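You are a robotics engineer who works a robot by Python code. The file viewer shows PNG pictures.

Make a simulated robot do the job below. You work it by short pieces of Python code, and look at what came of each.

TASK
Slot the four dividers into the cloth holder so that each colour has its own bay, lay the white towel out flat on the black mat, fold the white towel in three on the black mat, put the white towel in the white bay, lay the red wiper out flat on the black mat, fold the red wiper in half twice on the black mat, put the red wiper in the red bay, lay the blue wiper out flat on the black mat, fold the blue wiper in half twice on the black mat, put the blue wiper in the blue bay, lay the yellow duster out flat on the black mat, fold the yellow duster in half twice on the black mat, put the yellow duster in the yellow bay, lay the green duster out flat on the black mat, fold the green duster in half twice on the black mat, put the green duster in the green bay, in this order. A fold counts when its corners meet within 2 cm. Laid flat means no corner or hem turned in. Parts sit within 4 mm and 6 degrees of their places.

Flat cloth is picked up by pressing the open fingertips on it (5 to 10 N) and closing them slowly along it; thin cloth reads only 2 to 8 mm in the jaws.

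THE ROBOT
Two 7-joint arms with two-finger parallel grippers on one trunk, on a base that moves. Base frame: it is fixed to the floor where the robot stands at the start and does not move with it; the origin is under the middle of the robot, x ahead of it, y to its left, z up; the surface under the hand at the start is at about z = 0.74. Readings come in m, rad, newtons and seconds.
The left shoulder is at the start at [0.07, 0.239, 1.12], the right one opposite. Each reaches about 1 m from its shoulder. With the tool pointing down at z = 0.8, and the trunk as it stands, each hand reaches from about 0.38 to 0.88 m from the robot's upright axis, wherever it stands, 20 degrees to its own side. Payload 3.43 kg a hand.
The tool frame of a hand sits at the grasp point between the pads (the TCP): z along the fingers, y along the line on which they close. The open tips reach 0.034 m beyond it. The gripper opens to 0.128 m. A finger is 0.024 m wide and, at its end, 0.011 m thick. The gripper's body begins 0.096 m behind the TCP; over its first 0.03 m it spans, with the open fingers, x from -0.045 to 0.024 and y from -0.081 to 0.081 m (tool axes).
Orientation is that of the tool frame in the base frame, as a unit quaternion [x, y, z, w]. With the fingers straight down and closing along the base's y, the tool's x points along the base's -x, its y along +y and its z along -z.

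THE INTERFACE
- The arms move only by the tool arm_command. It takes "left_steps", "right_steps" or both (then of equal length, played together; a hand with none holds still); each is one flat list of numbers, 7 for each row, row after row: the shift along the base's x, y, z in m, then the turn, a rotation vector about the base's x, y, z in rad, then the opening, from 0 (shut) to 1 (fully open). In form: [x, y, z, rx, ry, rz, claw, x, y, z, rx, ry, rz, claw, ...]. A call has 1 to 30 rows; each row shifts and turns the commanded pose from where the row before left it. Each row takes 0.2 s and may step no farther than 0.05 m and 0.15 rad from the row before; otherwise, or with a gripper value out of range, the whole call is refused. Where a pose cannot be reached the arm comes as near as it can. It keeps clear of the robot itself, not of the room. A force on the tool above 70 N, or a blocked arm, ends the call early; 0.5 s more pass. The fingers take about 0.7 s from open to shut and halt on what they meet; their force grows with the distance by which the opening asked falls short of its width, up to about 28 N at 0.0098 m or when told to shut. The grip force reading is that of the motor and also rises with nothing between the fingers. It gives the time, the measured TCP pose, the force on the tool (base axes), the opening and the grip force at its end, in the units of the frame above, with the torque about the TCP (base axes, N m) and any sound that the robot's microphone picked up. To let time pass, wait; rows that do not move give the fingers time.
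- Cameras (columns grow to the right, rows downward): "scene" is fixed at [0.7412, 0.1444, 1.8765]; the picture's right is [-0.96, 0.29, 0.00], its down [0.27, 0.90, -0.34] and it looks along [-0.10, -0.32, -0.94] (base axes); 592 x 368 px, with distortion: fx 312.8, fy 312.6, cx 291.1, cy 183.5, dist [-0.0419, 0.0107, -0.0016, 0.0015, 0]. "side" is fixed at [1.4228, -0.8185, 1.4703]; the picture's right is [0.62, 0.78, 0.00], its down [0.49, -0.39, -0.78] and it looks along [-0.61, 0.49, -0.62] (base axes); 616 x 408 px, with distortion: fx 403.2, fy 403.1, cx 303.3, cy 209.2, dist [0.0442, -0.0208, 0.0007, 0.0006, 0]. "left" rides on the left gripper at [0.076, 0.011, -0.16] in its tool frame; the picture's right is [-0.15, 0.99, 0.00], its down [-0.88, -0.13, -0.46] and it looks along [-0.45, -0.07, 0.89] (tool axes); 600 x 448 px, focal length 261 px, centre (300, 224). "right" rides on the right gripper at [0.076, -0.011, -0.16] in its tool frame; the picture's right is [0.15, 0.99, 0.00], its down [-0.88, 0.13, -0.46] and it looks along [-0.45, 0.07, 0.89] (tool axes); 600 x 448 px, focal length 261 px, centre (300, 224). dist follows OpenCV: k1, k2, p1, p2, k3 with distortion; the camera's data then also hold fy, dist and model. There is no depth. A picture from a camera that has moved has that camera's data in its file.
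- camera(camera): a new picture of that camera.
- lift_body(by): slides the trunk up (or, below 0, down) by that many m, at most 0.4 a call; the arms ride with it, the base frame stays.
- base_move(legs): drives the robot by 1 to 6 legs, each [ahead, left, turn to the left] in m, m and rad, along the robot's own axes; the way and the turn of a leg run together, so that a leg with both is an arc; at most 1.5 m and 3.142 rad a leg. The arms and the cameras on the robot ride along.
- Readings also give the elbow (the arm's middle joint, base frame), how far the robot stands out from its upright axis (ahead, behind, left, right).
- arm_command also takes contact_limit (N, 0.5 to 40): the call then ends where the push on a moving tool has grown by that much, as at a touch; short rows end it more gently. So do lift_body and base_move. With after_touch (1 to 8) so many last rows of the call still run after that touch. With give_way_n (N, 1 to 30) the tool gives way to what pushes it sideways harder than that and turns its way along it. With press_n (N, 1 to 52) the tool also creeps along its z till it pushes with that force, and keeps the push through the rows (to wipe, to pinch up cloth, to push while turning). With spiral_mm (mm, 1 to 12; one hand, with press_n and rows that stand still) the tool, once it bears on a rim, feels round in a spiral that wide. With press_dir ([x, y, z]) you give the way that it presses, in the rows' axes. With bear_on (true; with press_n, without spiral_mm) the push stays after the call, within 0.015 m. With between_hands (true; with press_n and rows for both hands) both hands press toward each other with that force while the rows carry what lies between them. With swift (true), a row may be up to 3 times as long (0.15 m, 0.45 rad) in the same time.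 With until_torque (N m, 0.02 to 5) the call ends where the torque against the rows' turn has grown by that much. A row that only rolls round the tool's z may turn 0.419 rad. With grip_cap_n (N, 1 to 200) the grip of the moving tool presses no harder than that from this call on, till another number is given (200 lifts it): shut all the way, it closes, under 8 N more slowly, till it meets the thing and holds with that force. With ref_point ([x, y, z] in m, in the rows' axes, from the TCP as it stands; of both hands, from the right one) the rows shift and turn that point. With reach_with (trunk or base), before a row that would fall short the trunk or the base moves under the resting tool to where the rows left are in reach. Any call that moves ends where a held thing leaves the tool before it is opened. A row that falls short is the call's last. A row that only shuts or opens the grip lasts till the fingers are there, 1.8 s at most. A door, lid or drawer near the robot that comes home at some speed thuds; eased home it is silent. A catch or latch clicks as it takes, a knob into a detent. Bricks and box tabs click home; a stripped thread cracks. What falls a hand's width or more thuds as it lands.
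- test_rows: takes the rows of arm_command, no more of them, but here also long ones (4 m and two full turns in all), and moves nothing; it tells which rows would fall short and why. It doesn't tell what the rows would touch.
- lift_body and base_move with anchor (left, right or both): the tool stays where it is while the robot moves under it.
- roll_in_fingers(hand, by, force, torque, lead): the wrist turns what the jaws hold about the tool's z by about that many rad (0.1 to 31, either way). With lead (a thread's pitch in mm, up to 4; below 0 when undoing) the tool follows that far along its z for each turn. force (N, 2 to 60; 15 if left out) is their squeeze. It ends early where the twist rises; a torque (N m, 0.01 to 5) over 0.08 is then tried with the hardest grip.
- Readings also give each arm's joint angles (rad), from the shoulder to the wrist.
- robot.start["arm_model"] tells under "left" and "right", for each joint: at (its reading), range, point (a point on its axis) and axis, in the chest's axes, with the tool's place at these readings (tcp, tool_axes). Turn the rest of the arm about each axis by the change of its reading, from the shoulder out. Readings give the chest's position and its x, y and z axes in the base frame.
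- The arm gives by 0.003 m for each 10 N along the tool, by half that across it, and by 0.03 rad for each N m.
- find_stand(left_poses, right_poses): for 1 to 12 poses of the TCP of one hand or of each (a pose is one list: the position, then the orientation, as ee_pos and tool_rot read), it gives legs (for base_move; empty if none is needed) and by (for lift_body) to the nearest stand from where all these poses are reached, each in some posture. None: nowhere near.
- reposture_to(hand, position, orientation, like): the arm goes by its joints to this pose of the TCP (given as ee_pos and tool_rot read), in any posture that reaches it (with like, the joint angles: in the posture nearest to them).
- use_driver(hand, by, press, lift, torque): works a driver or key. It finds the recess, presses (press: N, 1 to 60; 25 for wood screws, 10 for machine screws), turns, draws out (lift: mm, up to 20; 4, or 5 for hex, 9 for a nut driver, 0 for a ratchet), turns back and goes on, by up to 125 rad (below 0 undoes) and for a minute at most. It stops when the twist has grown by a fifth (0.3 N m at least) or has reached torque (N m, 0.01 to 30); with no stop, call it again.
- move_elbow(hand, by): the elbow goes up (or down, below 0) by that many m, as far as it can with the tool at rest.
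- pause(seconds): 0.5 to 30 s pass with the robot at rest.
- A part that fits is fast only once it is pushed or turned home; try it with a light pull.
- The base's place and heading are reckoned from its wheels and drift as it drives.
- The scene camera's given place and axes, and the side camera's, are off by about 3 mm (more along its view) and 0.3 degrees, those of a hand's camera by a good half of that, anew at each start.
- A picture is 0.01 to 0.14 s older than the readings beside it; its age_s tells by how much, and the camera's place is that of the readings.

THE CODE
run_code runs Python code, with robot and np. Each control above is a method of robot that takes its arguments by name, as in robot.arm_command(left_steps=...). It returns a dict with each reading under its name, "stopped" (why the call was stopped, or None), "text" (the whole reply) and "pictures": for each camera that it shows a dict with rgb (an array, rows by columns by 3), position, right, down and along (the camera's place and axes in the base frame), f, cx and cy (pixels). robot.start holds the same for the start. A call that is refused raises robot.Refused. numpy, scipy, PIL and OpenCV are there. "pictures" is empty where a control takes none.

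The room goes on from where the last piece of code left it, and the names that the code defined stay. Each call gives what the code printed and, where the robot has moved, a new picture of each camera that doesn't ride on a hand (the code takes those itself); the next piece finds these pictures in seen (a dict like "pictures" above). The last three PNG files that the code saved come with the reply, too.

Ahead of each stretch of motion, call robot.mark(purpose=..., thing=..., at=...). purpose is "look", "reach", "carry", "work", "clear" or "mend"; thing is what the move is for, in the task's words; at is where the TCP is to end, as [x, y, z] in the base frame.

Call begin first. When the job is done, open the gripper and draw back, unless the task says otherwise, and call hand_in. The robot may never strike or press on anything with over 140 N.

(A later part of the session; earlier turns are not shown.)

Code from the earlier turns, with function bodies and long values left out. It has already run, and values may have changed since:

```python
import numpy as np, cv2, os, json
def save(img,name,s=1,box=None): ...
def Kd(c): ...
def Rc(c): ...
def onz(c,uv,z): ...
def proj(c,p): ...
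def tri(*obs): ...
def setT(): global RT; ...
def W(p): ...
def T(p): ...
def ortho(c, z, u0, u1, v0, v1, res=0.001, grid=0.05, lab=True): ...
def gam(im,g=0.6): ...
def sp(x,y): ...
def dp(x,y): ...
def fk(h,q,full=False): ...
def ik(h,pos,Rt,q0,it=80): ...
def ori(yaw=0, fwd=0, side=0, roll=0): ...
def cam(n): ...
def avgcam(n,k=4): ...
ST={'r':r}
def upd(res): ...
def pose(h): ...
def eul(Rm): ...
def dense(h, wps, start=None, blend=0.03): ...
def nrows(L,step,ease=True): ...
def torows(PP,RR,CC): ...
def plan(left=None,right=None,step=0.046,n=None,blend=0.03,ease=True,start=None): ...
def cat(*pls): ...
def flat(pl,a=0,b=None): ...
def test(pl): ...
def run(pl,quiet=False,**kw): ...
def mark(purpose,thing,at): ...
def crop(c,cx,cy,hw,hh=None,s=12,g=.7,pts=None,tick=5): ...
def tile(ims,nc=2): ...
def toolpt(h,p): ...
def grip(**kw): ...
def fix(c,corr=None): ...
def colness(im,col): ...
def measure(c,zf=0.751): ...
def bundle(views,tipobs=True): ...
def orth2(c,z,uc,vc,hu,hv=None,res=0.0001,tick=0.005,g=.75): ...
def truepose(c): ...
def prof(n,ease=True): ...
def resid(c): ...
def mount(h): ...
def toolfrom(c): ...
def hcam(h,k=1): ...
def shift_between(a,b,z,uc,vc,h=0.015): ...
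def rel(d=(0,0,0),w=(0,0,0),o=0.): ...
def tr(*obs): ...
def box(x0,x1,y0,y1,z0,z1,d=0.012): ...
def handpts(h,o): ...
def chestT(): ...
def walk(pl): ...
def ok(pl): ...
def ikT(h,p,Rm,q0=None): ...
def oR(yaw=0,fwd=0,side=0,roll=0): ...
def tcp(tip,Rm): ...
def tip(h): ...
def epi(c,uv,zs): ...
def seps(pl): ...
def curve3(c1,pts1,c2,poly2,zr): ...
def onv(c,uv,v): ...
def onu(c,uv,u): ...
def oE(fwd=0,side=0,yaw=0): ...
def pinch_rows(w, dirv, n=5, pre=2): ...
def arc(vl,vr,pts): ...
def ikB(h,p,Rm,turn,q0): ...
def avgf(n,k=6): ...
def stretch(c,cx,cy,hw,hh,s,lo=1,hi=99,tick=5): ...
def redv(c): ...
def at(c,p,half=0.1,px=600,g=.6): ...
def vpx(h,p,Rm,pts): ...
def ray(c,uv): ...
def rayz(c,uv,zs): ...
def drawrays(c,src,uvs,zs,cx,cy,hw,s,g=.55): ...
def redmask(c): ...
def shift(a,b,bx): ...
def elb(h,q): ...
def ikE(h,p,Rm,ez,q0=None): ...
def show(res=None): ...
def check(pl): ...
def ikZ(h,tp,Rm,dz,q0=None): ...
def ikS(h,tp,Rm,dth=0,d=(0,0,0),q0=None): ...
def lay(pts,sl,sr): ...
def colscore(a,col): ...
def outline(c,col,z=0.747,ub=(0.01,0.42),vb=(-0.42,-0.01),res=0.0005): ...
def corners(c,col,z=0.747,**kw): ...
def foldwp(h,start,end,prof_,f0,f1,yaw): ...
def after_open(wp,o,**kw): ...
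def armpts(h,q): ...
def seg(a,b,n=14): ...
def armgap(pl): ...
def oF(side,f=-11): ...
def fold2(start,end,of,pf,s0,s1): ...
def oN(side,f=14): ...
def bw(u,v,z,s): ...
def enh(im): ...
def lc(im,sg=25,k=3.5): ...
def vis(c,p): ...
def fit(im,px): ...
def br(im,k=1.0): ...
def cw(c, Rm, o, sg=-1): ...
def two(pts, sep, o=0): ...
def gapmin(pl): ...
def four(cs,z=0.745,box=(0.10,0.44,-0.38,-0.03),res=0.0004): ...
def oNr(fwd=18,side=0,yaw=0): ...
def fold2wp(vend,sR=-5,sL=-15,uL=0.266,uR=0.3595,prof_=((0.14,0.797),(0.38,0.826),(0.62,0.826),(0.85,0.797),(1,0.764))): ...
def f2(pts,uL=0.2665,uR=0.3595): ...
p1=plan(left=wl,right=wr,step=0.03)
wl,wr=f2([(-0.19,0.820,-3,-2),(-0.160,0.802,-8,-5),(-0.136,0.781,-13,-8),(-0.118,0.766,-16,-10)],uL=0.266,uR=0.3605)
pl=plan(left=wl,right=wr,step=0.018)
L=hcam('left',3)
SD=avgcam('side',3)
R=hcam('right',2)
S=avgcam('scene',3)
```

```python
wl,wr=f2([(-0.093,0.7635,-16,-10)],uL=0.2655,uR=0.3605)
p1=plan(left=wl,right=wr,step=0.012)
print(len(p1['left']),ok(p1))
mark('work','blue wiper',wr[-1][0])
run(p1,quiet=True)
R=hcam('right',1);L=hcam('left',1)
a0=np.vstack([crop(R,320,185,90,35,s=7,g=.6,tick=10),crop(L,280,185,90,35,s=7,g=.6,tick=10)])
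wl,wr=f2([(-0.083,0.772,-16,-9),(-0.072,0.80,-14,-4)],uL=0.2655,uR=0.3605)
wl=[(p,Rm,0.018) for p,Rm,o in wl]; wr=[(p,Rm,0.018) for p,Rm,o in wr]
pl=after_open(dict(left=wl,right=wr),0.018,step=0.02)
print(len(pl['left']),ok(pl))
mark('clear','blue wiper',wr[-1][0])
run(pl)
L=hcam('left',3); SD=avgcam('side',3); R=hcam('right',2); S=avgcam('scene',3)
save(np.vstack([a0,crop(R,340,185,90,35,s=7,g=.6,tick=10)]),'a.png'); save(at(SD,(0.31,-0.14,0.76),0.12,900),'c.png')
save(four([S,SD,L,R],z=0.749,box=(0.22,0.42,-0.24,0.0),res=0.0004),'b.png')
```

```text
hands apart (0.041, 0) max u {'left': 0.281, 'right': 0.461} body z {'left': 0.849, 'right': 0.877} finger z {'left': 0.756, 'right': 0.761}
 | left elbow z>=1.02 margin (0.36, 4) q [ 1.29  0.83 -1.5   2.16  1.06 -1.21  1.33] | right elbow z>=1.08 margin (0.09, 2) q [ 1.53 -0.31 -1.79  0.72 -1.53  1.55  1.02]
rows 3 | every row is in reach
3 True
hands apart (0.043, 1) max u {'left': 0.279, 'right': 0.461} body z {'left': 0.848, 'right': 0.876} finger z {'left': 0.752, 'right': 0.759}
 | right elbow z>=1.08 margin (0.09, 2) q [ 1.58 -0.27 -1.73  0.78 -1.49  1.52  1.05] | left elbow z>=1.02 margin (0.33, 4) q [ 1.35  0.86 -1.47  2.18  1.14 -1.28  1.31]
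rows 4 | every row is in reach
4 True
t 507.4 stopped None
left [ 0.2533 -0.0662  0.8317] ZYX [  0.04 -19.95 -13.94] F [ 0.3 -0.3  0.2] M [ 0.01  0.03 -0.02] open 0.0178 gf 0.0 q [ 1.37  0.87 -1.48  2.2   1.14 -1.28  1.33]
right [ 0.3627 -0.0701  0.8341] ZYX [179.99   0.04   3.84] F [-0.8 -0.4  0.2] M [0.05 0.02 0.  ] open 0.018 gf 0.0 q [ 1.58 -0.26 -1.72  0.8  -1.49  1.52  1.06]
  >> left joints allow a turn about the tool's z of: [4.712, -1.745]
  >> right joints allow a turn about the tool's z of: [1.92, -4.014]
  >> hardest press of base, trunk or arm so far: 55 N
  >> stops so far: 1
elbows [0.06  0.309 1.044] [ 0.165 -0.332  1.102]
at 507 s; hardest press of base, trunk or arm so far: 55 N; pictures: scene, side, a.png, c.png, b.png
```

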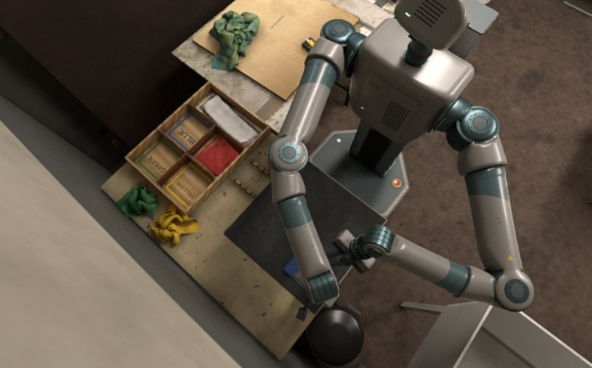

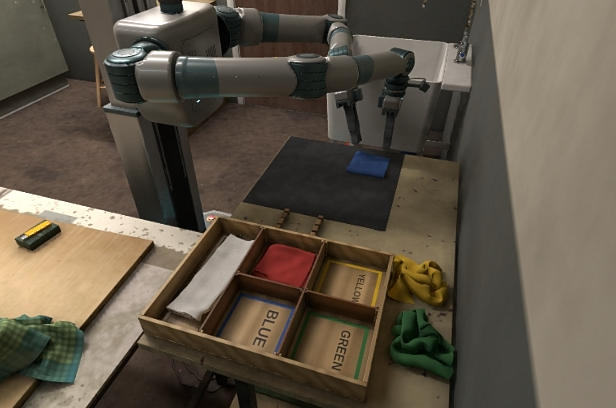

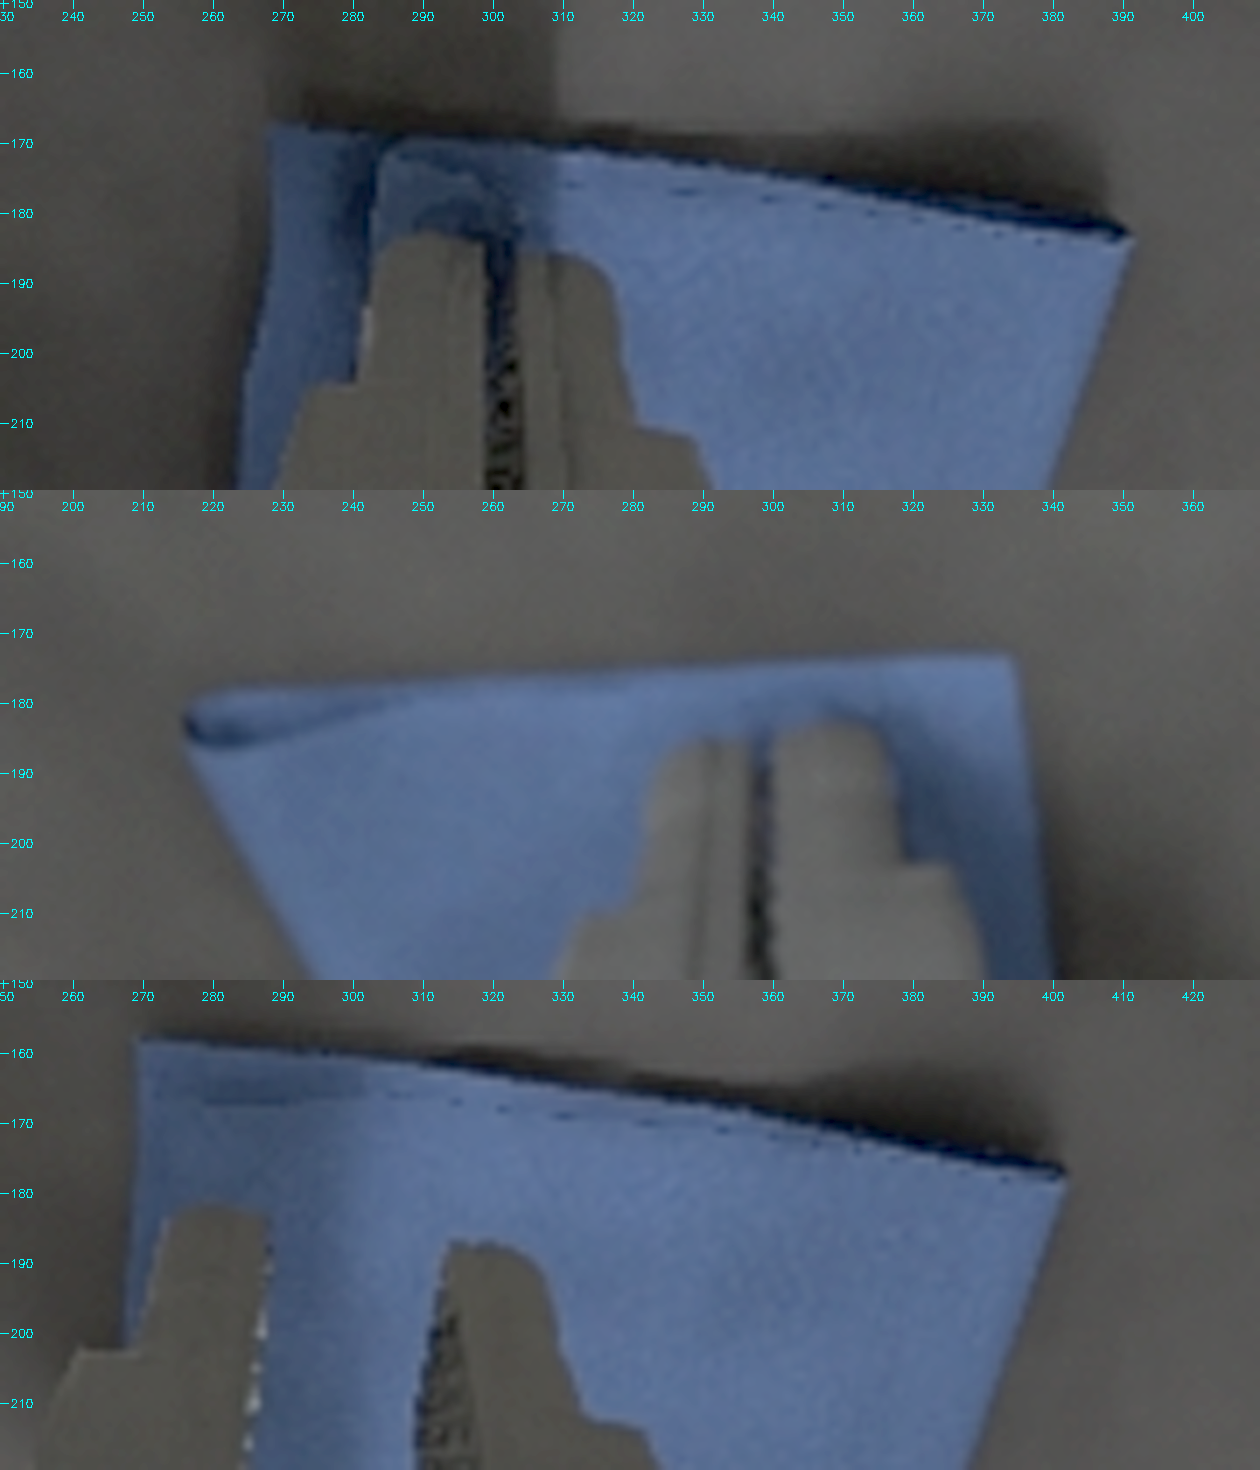

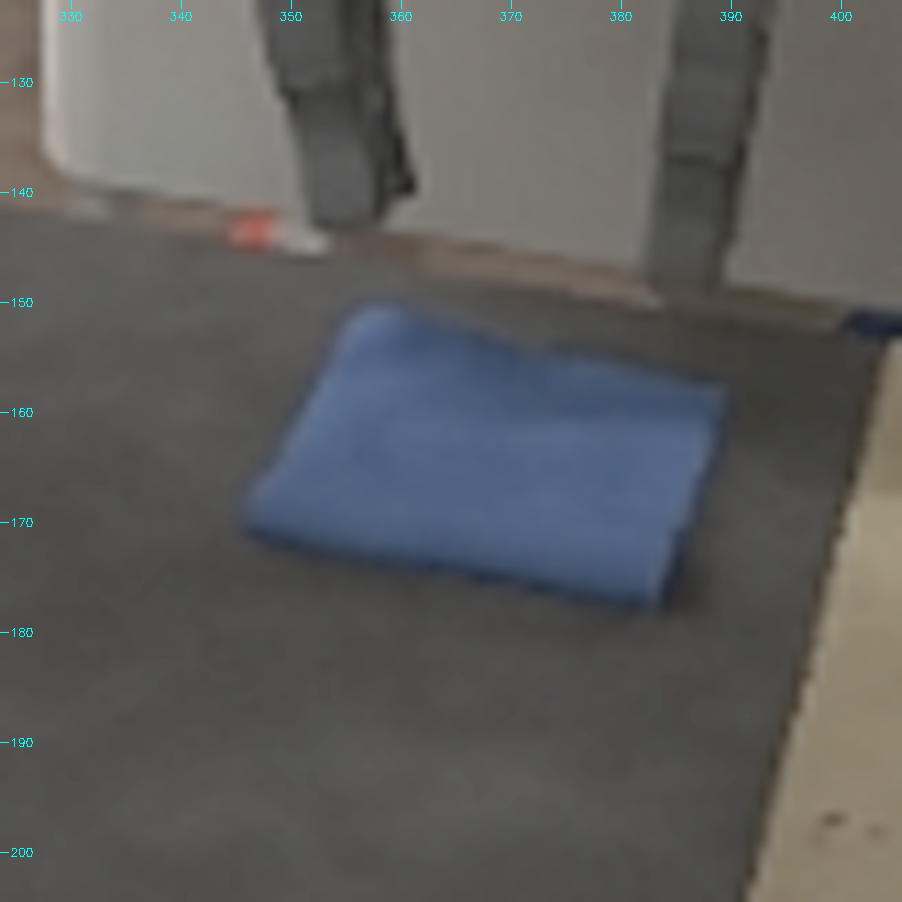

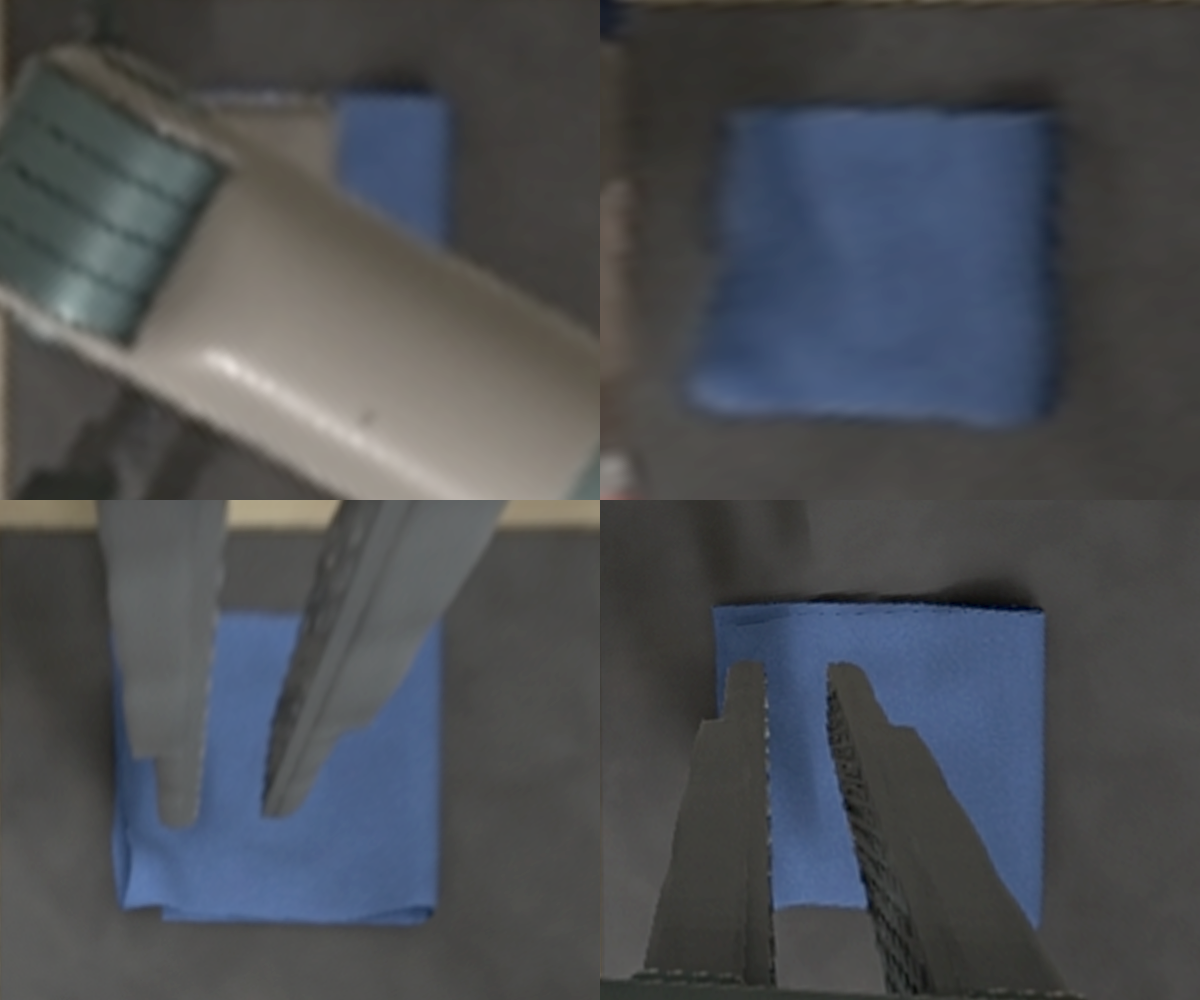

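```python
R=hcam('right',5); L=hcam('left',5); SD=avgcam('side',8)
a=crop(R,290,200,50,s=9,g=.6); b=crop(L,320,190,50,s=9,g=.6)
save(np.hstack([lc(a,40,2.0),lc(b,40,2.0)]),'a.png')
save(lc(crop(SD,368,163,28,20,s=20,g=.6),60,2),'b.png')
save(gam(L['rgb'],.7),'c.png',2)
print(tr((R,(269.5,158)),(SD,(389.5,157.5))))
```

```text
(array([ 0.3756, -0.045 ,  0.7455]), [1.01, 0.27])
at 507 s; hardest press of base, trunk or arm so far: 55 N; pictures: a.png, b.png, c.png
```

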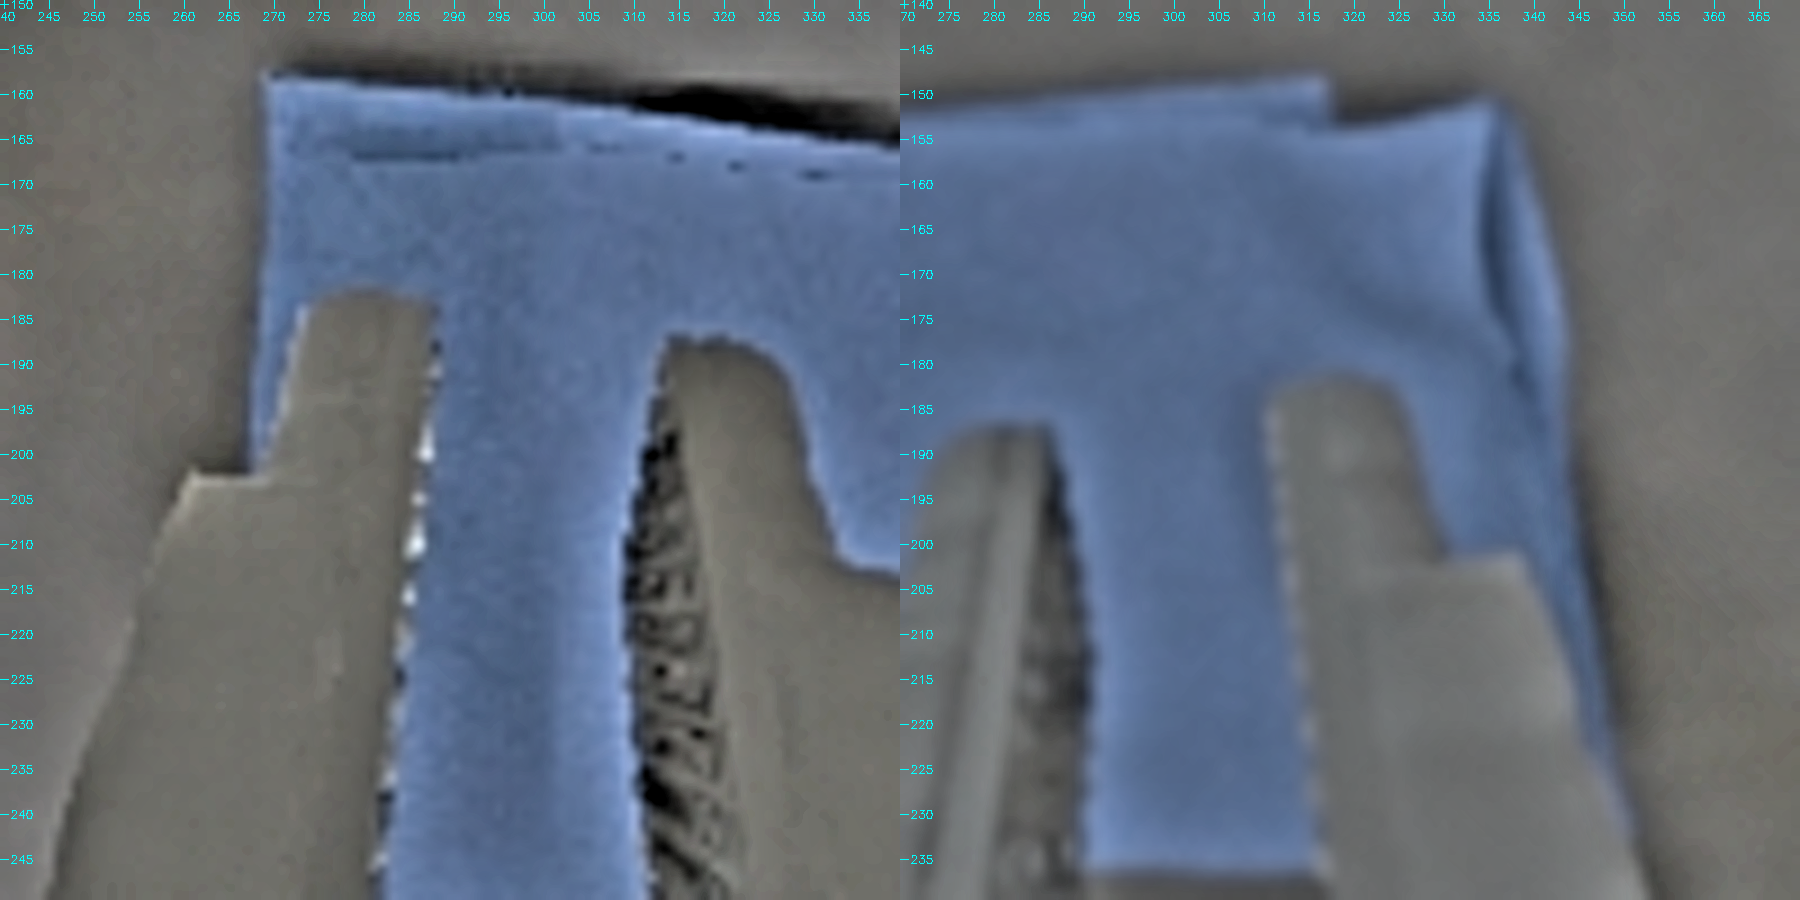

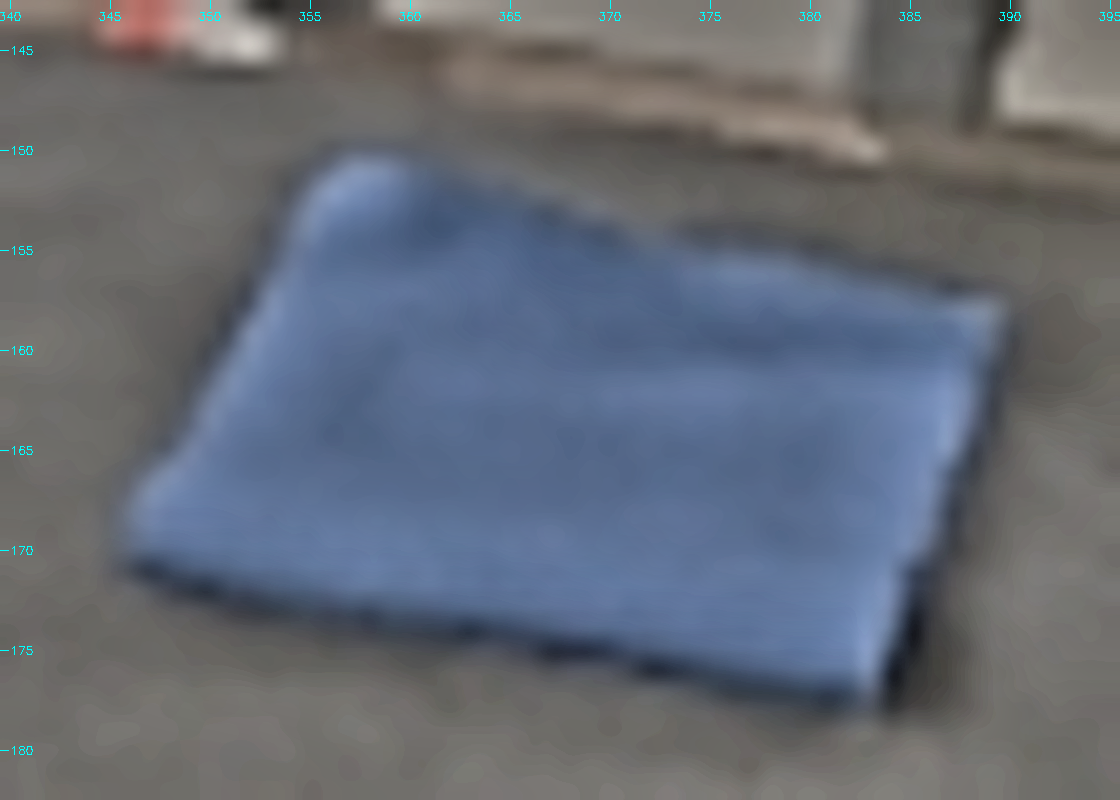

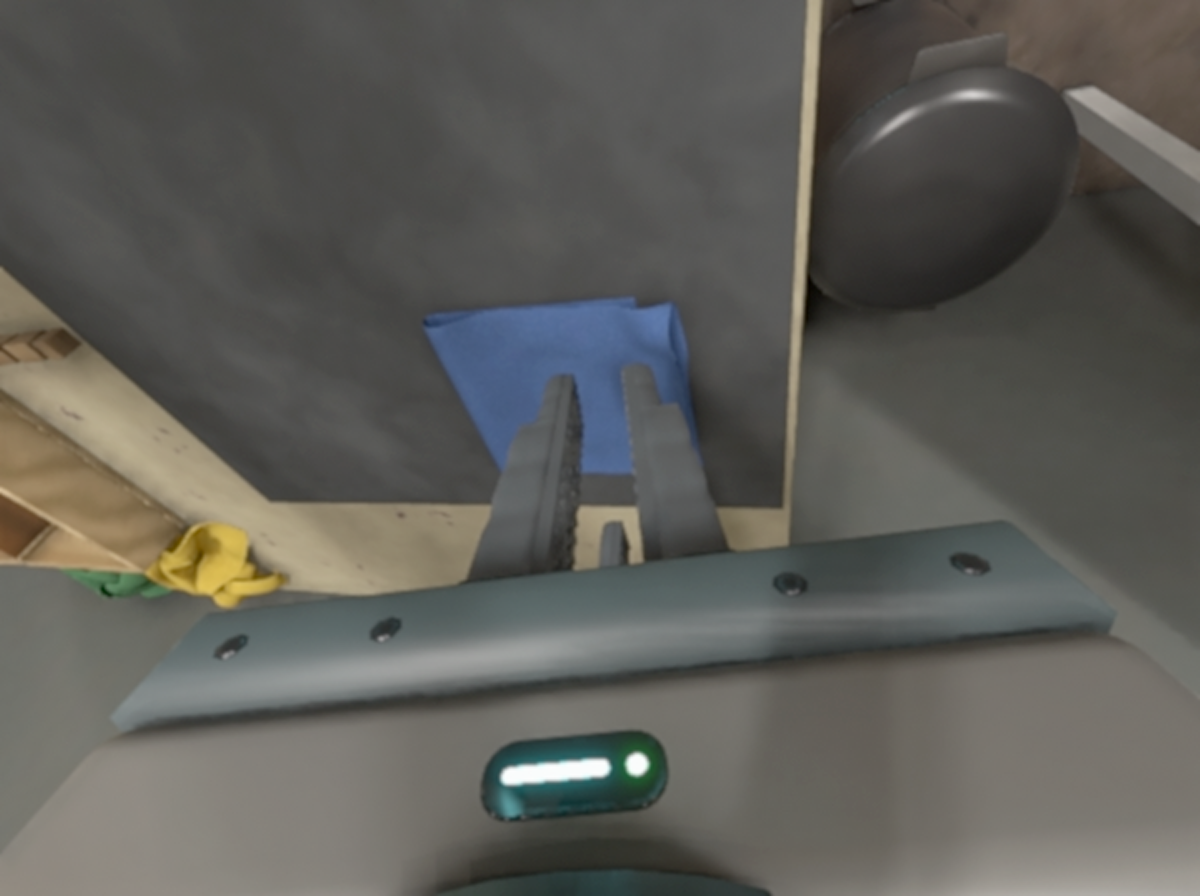

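```python
Rl=oNr(25,0); Rr=oR(0,0,0)
tl=np.array([0.277,-0.112,0.7585]); tr_=np.array([0.359,-0.112,0.7535])
wl=[(tcp(tl+[-0.002,0.006,0.02],Rl),Rl,0.004),(tcp(tl,Rl),Rl,0.003)]
wr=[(tcp(tr_+[0,0.006,0.022],Rr),Rr,0.004),(tcp(tr_,Rr),Rr,0.003)]
pl=plan(left=wl,right=wr,step=0.02,blend=0.012)
print(len(pl['left']),ok(pl),armgap(pl),gapmin(pl))
mark('mend','blue wiper',wr[-1][0])
run(pl,quiet=True)
run({'left':[rel(o=0.003)]*3,'right':[rel(o=0.003)]*3},press_n=3,press_dir=[0,0,-1])
print(tip('left'),tip('right'))
L=hcam('left',3); SD=avgcam('side',3); R=hcam('right',2); S=avgcam('scene',3)
save(four([S,SD,L,R],z=0.749,box=(0.22,0.42,-0.24,0.0),res=0.0004),'b.png')
```

```text
hands apart (0.049, 1) max u {'left': 0.288, 'right': 0.463} body z {'left': 0.864, 'right': 0.883} finger z {'left': 0.753, 'right': 0.753}
 | left elbow z>=1.02 margin (0.32, 4) q [ 1.35  0.61 -1.6   2.14  0.9  -1.53  1.57] | right elbow z>=1.08 margin (0.13, 2) q [ 1.52 -0.11 -1.74  1.   -1.53  1.41  1.11]
rows 7 | every row is in reach
7 True [0.155 0.155 0.155 0.154 0.154 0.153 0.152 0.152] 0.048841825238842784
t 510.4 stopped None
left [ 0.2621 -0.1108  0.7856] ZYX [ -0.08 -24.8   -0.07] F [-0.1 -0.2  0.5] M [-0.02 -0.03  0.02] open 0.0043 gf 0.0 q [ 1.36  0.61 -1.61  2.16  0.89 -1.53  1.57]
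right [ 0.3568 -0.1115  0.7845] ZYX [179.95   0.08   0.14] F [-0.1 -0.2 -0.1] M [0.01 0.05 0.03] open 0.0021 gf 0.1 q [ 1.52 -0.11 -1.74  1.03 -1.53  1.41  1.13]
  >> left joints allow a turn about the tool's z of: [5.061, -1.92]
  >> right joints allow a turn about the tool's z of: [1.92, -4.014]
  >> hardest press of base, trunk or arm so far: 55 N
  >> stops so far: 1
elbows [0.121 0.223 1.023] [ 0.18  -0.399  1.081]
[ 0.2764 -0.1108  0.7547] [ 0.3569 -0.1116  0.7505]
at 510 s; hardest press of base, trunk or arm so far: 55 N; pictures: scene, side, b.png
```

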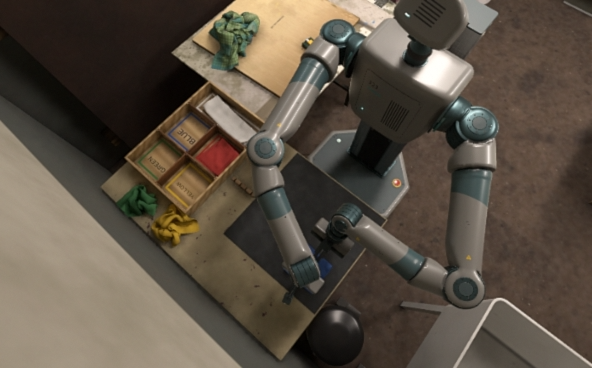

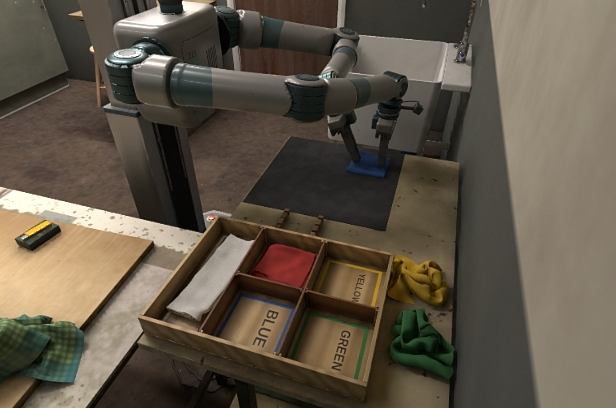

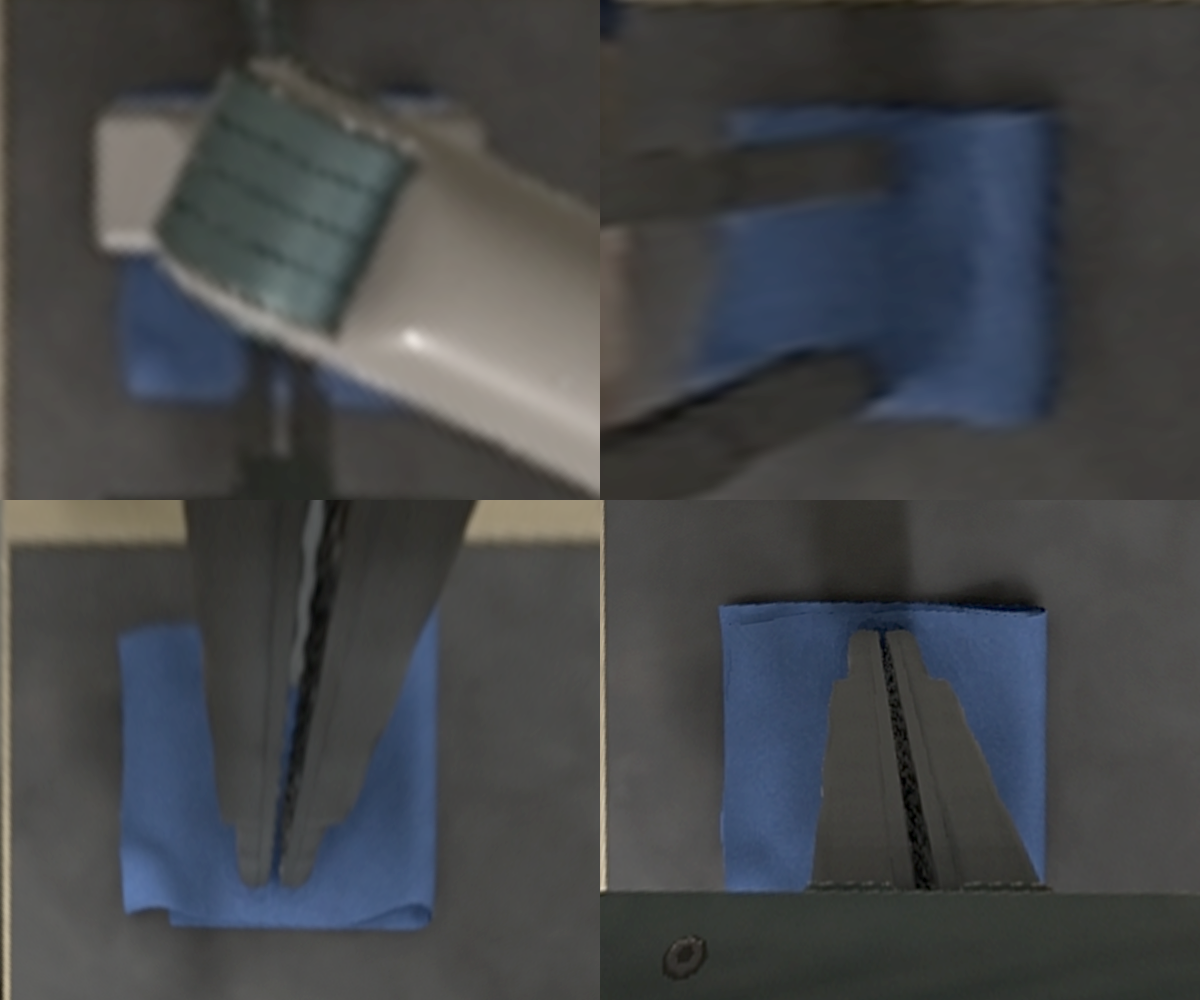

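```python
def Fz(h): 
    return ST['r'][[k for k in ST['r'] if k.startswith(h) and 'force' in k and 'grip' not in k][0]][2]
for i in range(3):
    run({'left':[rel(o=0.003)]*3,'right':[rel(o=0.003)]*3},quiet=True,press_n=3,press_dir=[0,0,-1])
    print(Fz('left'),Fz('right'),tip('left'),tip('right'))
    if min(Fz('left'),Fz('right'))>1.2: break
mark('mend','blue wiper',pose('right')[0]+[0,-0.022,0])
run({'left':[rel((0,-0.0036,0),o=0.003)]*6,'right':[rel((0,-0.0038,0),o=0.003)]*6},press_n=3,press_dir=[0,0,-1])
print(tip('left'),tip('right'))
L=hcam('left',3); SD=avgcam('side',3); R=hcam('right',3); S=avgcam('scene',3)
save(four([S,SD,L,R],z=0.749,box=(0.22,0.42,-0.24,0.0),res=0.0004),'b.png')
save(np.vstack([lc(crop(R,290,185,90,35,s=7,g=.6,tick=10),40,2),lc(crop(L,310,185,90,35,s=7,g=.6,tick=10),40,2)]),'a.png')
```

```text
0.1 1.1 [ 0.2762 -0.1097  0.7508] [ 0.3565 -0.1108  0.7471]
3.9 4.0 [ 0.2776 -0.11    0.7485] [ 0.357  -0.1114  0.7454]
t 516.1 stopped None
left [ 0.2618 -0.1307  0.7794] ZYX [  0.15 -24.99   0.07] F [0.5 0.4 2.9] M [0.04 0.04 0.02] open 0.004 gf 0.0 q [ 1.34  0.56 -1.61  2.13  0.88 -1.55  1.6 ]
right [ 0.3567 -0.1339  0.7785] ZYX [179.95   0.11   0.03] F [0.2 1.1 2.6] M [0.04 0.   0.03] open 0.0021 gf 0.0 q [ 1.52 -0.05 -1.74  1.09 -1.54  1.4   1.14]
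  >> left joints allow a turn about the tool's z of: [5.236, -1.92]
  >> right joints allow a turn about the tool's z of: [1.92, -4.014]
  >> hardest press of base, trunk or arm so far: 55 N
  >> stops so far: 1
elbows [0.132 0.2   1.014] [ 0.184 -0.421  1.075]
[ 0.2762 -0.1306  0.7486] [ 0.3568 -0.1339  0.7445]
at 516 s; hardest press of base, trunk or arm so far: 55 N; pictures: scene, side, b.png, a.png
```

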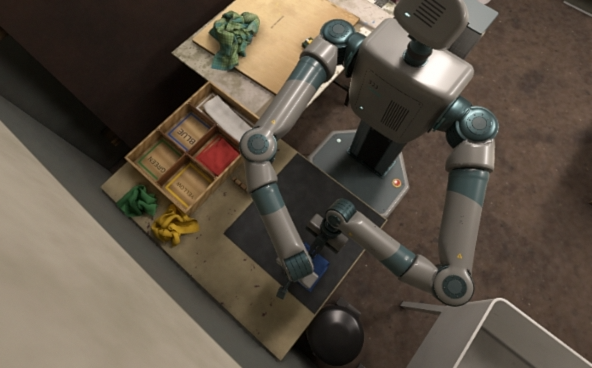

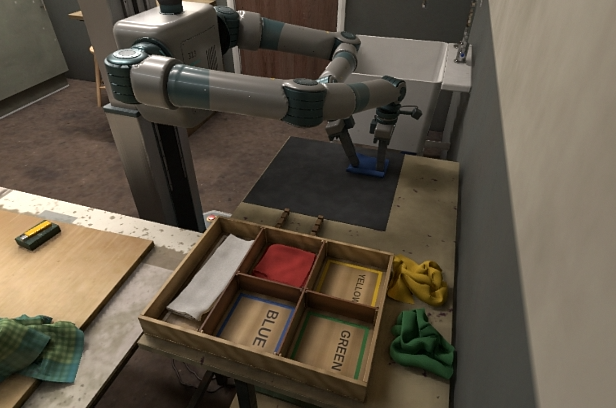

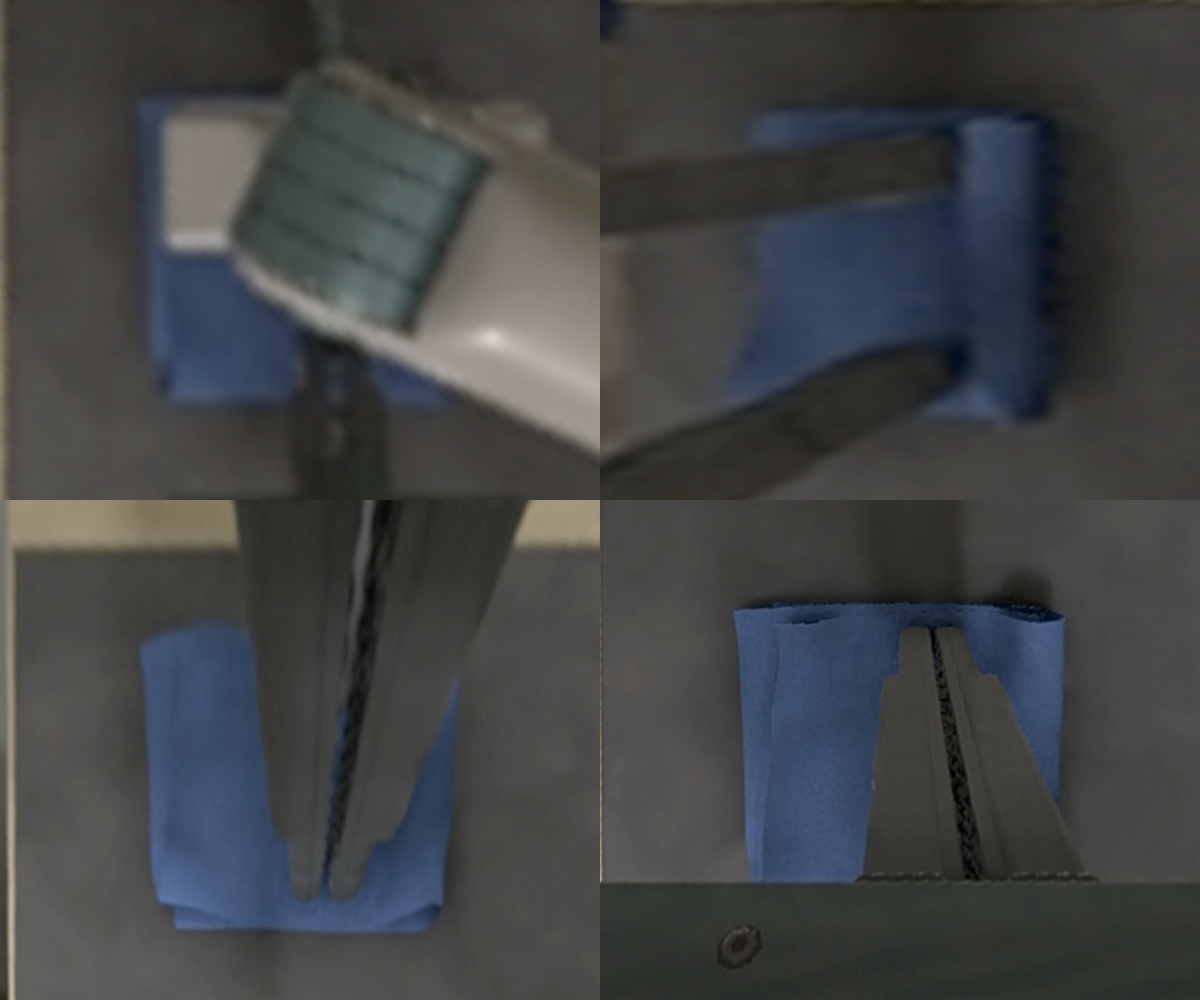

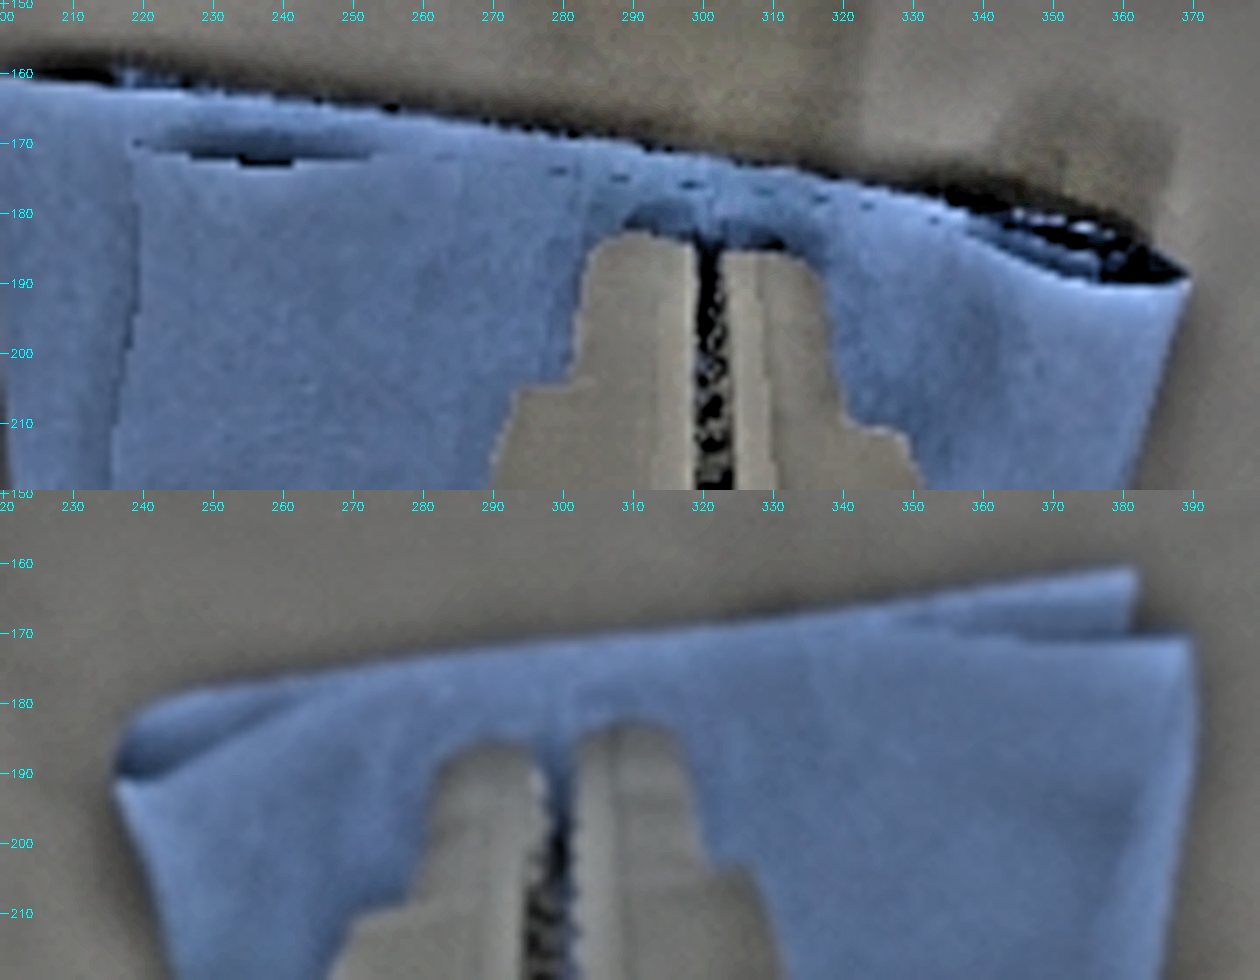

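```python
Rr=oR(0,0,3)
t0=tip('right'); t1=np.array([0.362,-0.0505,0.7475])
wr=[(tcp(t0+[0,0.004,0.018],oR(0,0,0)),oR(0,0,0),0.003),(tcp(t1+[0,-0.008,0.016],Rr),Rr,0.003),(tcp(t1,Rr),Rr,0.003)]
pl=plan(right=wr,step=0.024,blend=0.012)
pp=cat(pl,{'left':[rel(o=0.003)]})
print(len(pl['right']),ok(pl),armgap(pp),gapmin(pp))
```

```text
hands apart (0.049, 0) max u {'left': 0.287, 'right': 0.462} body z {'left': 0.854, 'right': 0.873} finger z {'left': 0.743, 'right': 0.744}
 | right elbow z>=1.06 margin (0.15, 2) q [ 1.49 -0.25 -1.71  0.79 -1.52  1.38  1.03]
rows 6 | every row is in reach
6 True [0.15  0.151 0.154 0.159 0.15  0.137 0.131 0.131] 0.04926269740564789
at 516 s; hardest press of base, trunk or arm so far: 55 N; pictures: scene, side
```

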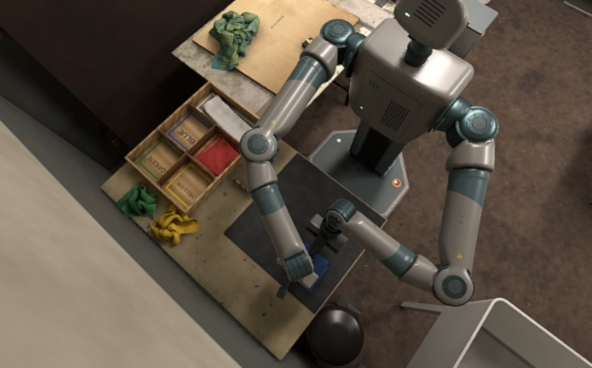

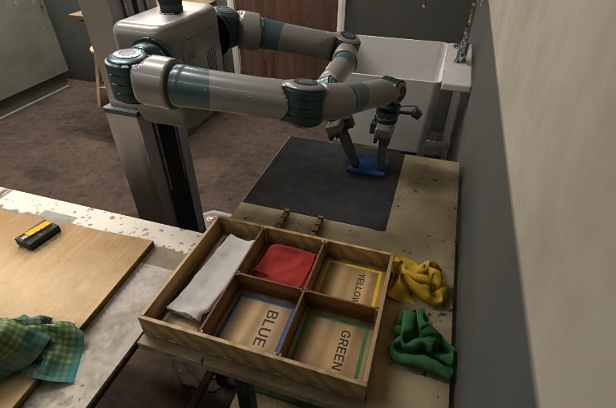

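```python
Rl=oNr(25,0); tl=tip('left'); Rp=oE(8,-8,0)
wl=[(tcp(tl+[-0.003,0.003,0.03],Rl),Rl,0.004),(tcp((0.21,-0.04,0.83),ori(0,18,-4,-35)),ori(0,18,-4,-35),0.02),(np.array([0.17,0.09,0.88]),Rp,0.03)]
t1=np.array([0.362,-0.0505,0.757])
wr=[(tcp(t0+[0,0.003,0.022],oR(0,0,0)),oR(0,0,0),0.003),(tcp(t1+[0,-0.01,0.012],Rr),Rr,0.003),(tcp(t1,Rr),Rr,0.003)]
pl=plan(left=wl,right=wr,step=0.04,blend=0.02)
print(len(pl['right']),ok(pl),armgap(pl),gapmin(pl))
```

```text
hands apart (0.049, 0) max u {'left': 0.287, 'right': 0.462} body z {'left': 0.854, 'right': 0.874} finger z {'left': 0.743, 'right': 0.744}
 | left elbow z>=1.01 margin (0.17, 4) q [ 1.63  1.22 -1.61  2.26  1.55 -1.38 -0.53] | right elbow z>=1.07 margin (0.15, 2) q [ 1.5  -0.25 -1.71  0.8  -1.51  1.39  1.04]
rows 16 | every row is in reach
16 True [0.15  0.152 0.158 0.169 0.181 0.193 0.205 0.216 0.223 0.229 0.236 0.243 0.249 0.256 0.263 0.269 0.271] 0.04926269740564789
at 516 s; hardest press of base, trunk or arm so far: 55 N; pictures: scene, side
```

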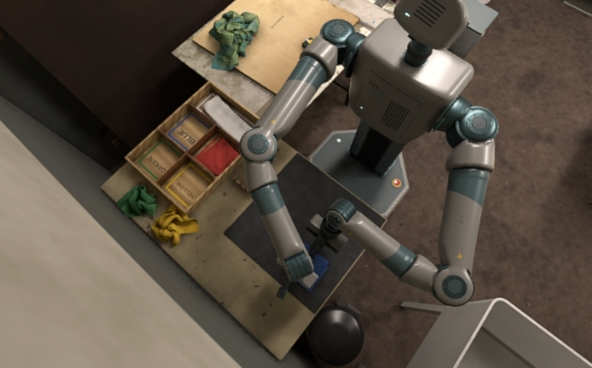

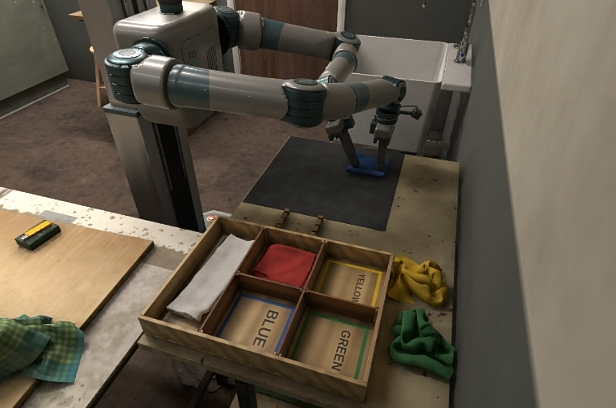

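```python
mark('mend','blue wiper',wr[-1][0])
run(pl)
L=hcam('left',3); SD=avgcam('side',3); R=hcam('right',3); S=avgcam('scene',3)
save(four([S,SD,L,R],z=0.746,box=(0.22,0.42,-0.24,0.0),res=0.0004),'b.png')
save(lc(crop(R,350,195,90,45,s=7,g=.6,tick=10),40,2),'a.png')
save(lc(at(L,(0.32,-0.1,0.75),0.09,900),60,2),'c.png')
```

```text
t 519.9 stopped None
left [0.169  0.0891 0.8788] ZYX [-91.1   -7.91   8.03] F [0.7 0.2 0.5] M [-0.03  0.01  0.05] open 0.03 gf 0.1 q [ 1.59  1.22 -1.57  2.27  1.53 -1.39 -0.52]
right [ 0.3621 -0.0531  0.7904] ZYX [-179.9    -0.04   -2.65] F [-0.7  0.2 -0.2] M [ 0.01 -0.02  0.  ] open 0.0021 gf 0.1 q [ 1.5  -0.24 -1.71  0.82 -1.52  1.39  1.05]
  >> left joints allow a turn about the tool's z of: [2.443, -3.491]
  >> right joints allow a turn about the tool's z of: [1.92, -4.014]
  >> hardest press of base, trunk or arm so far: 55 N
  >> stops so far: 1
elbows [-0.059  0.398  1.11 ] [ 0.165 -0.339  1.077]
at 520 s; hardest press of base, trunk or arm so far: 55 N; pictures: scene, side, b.png, a.png, c.png
```

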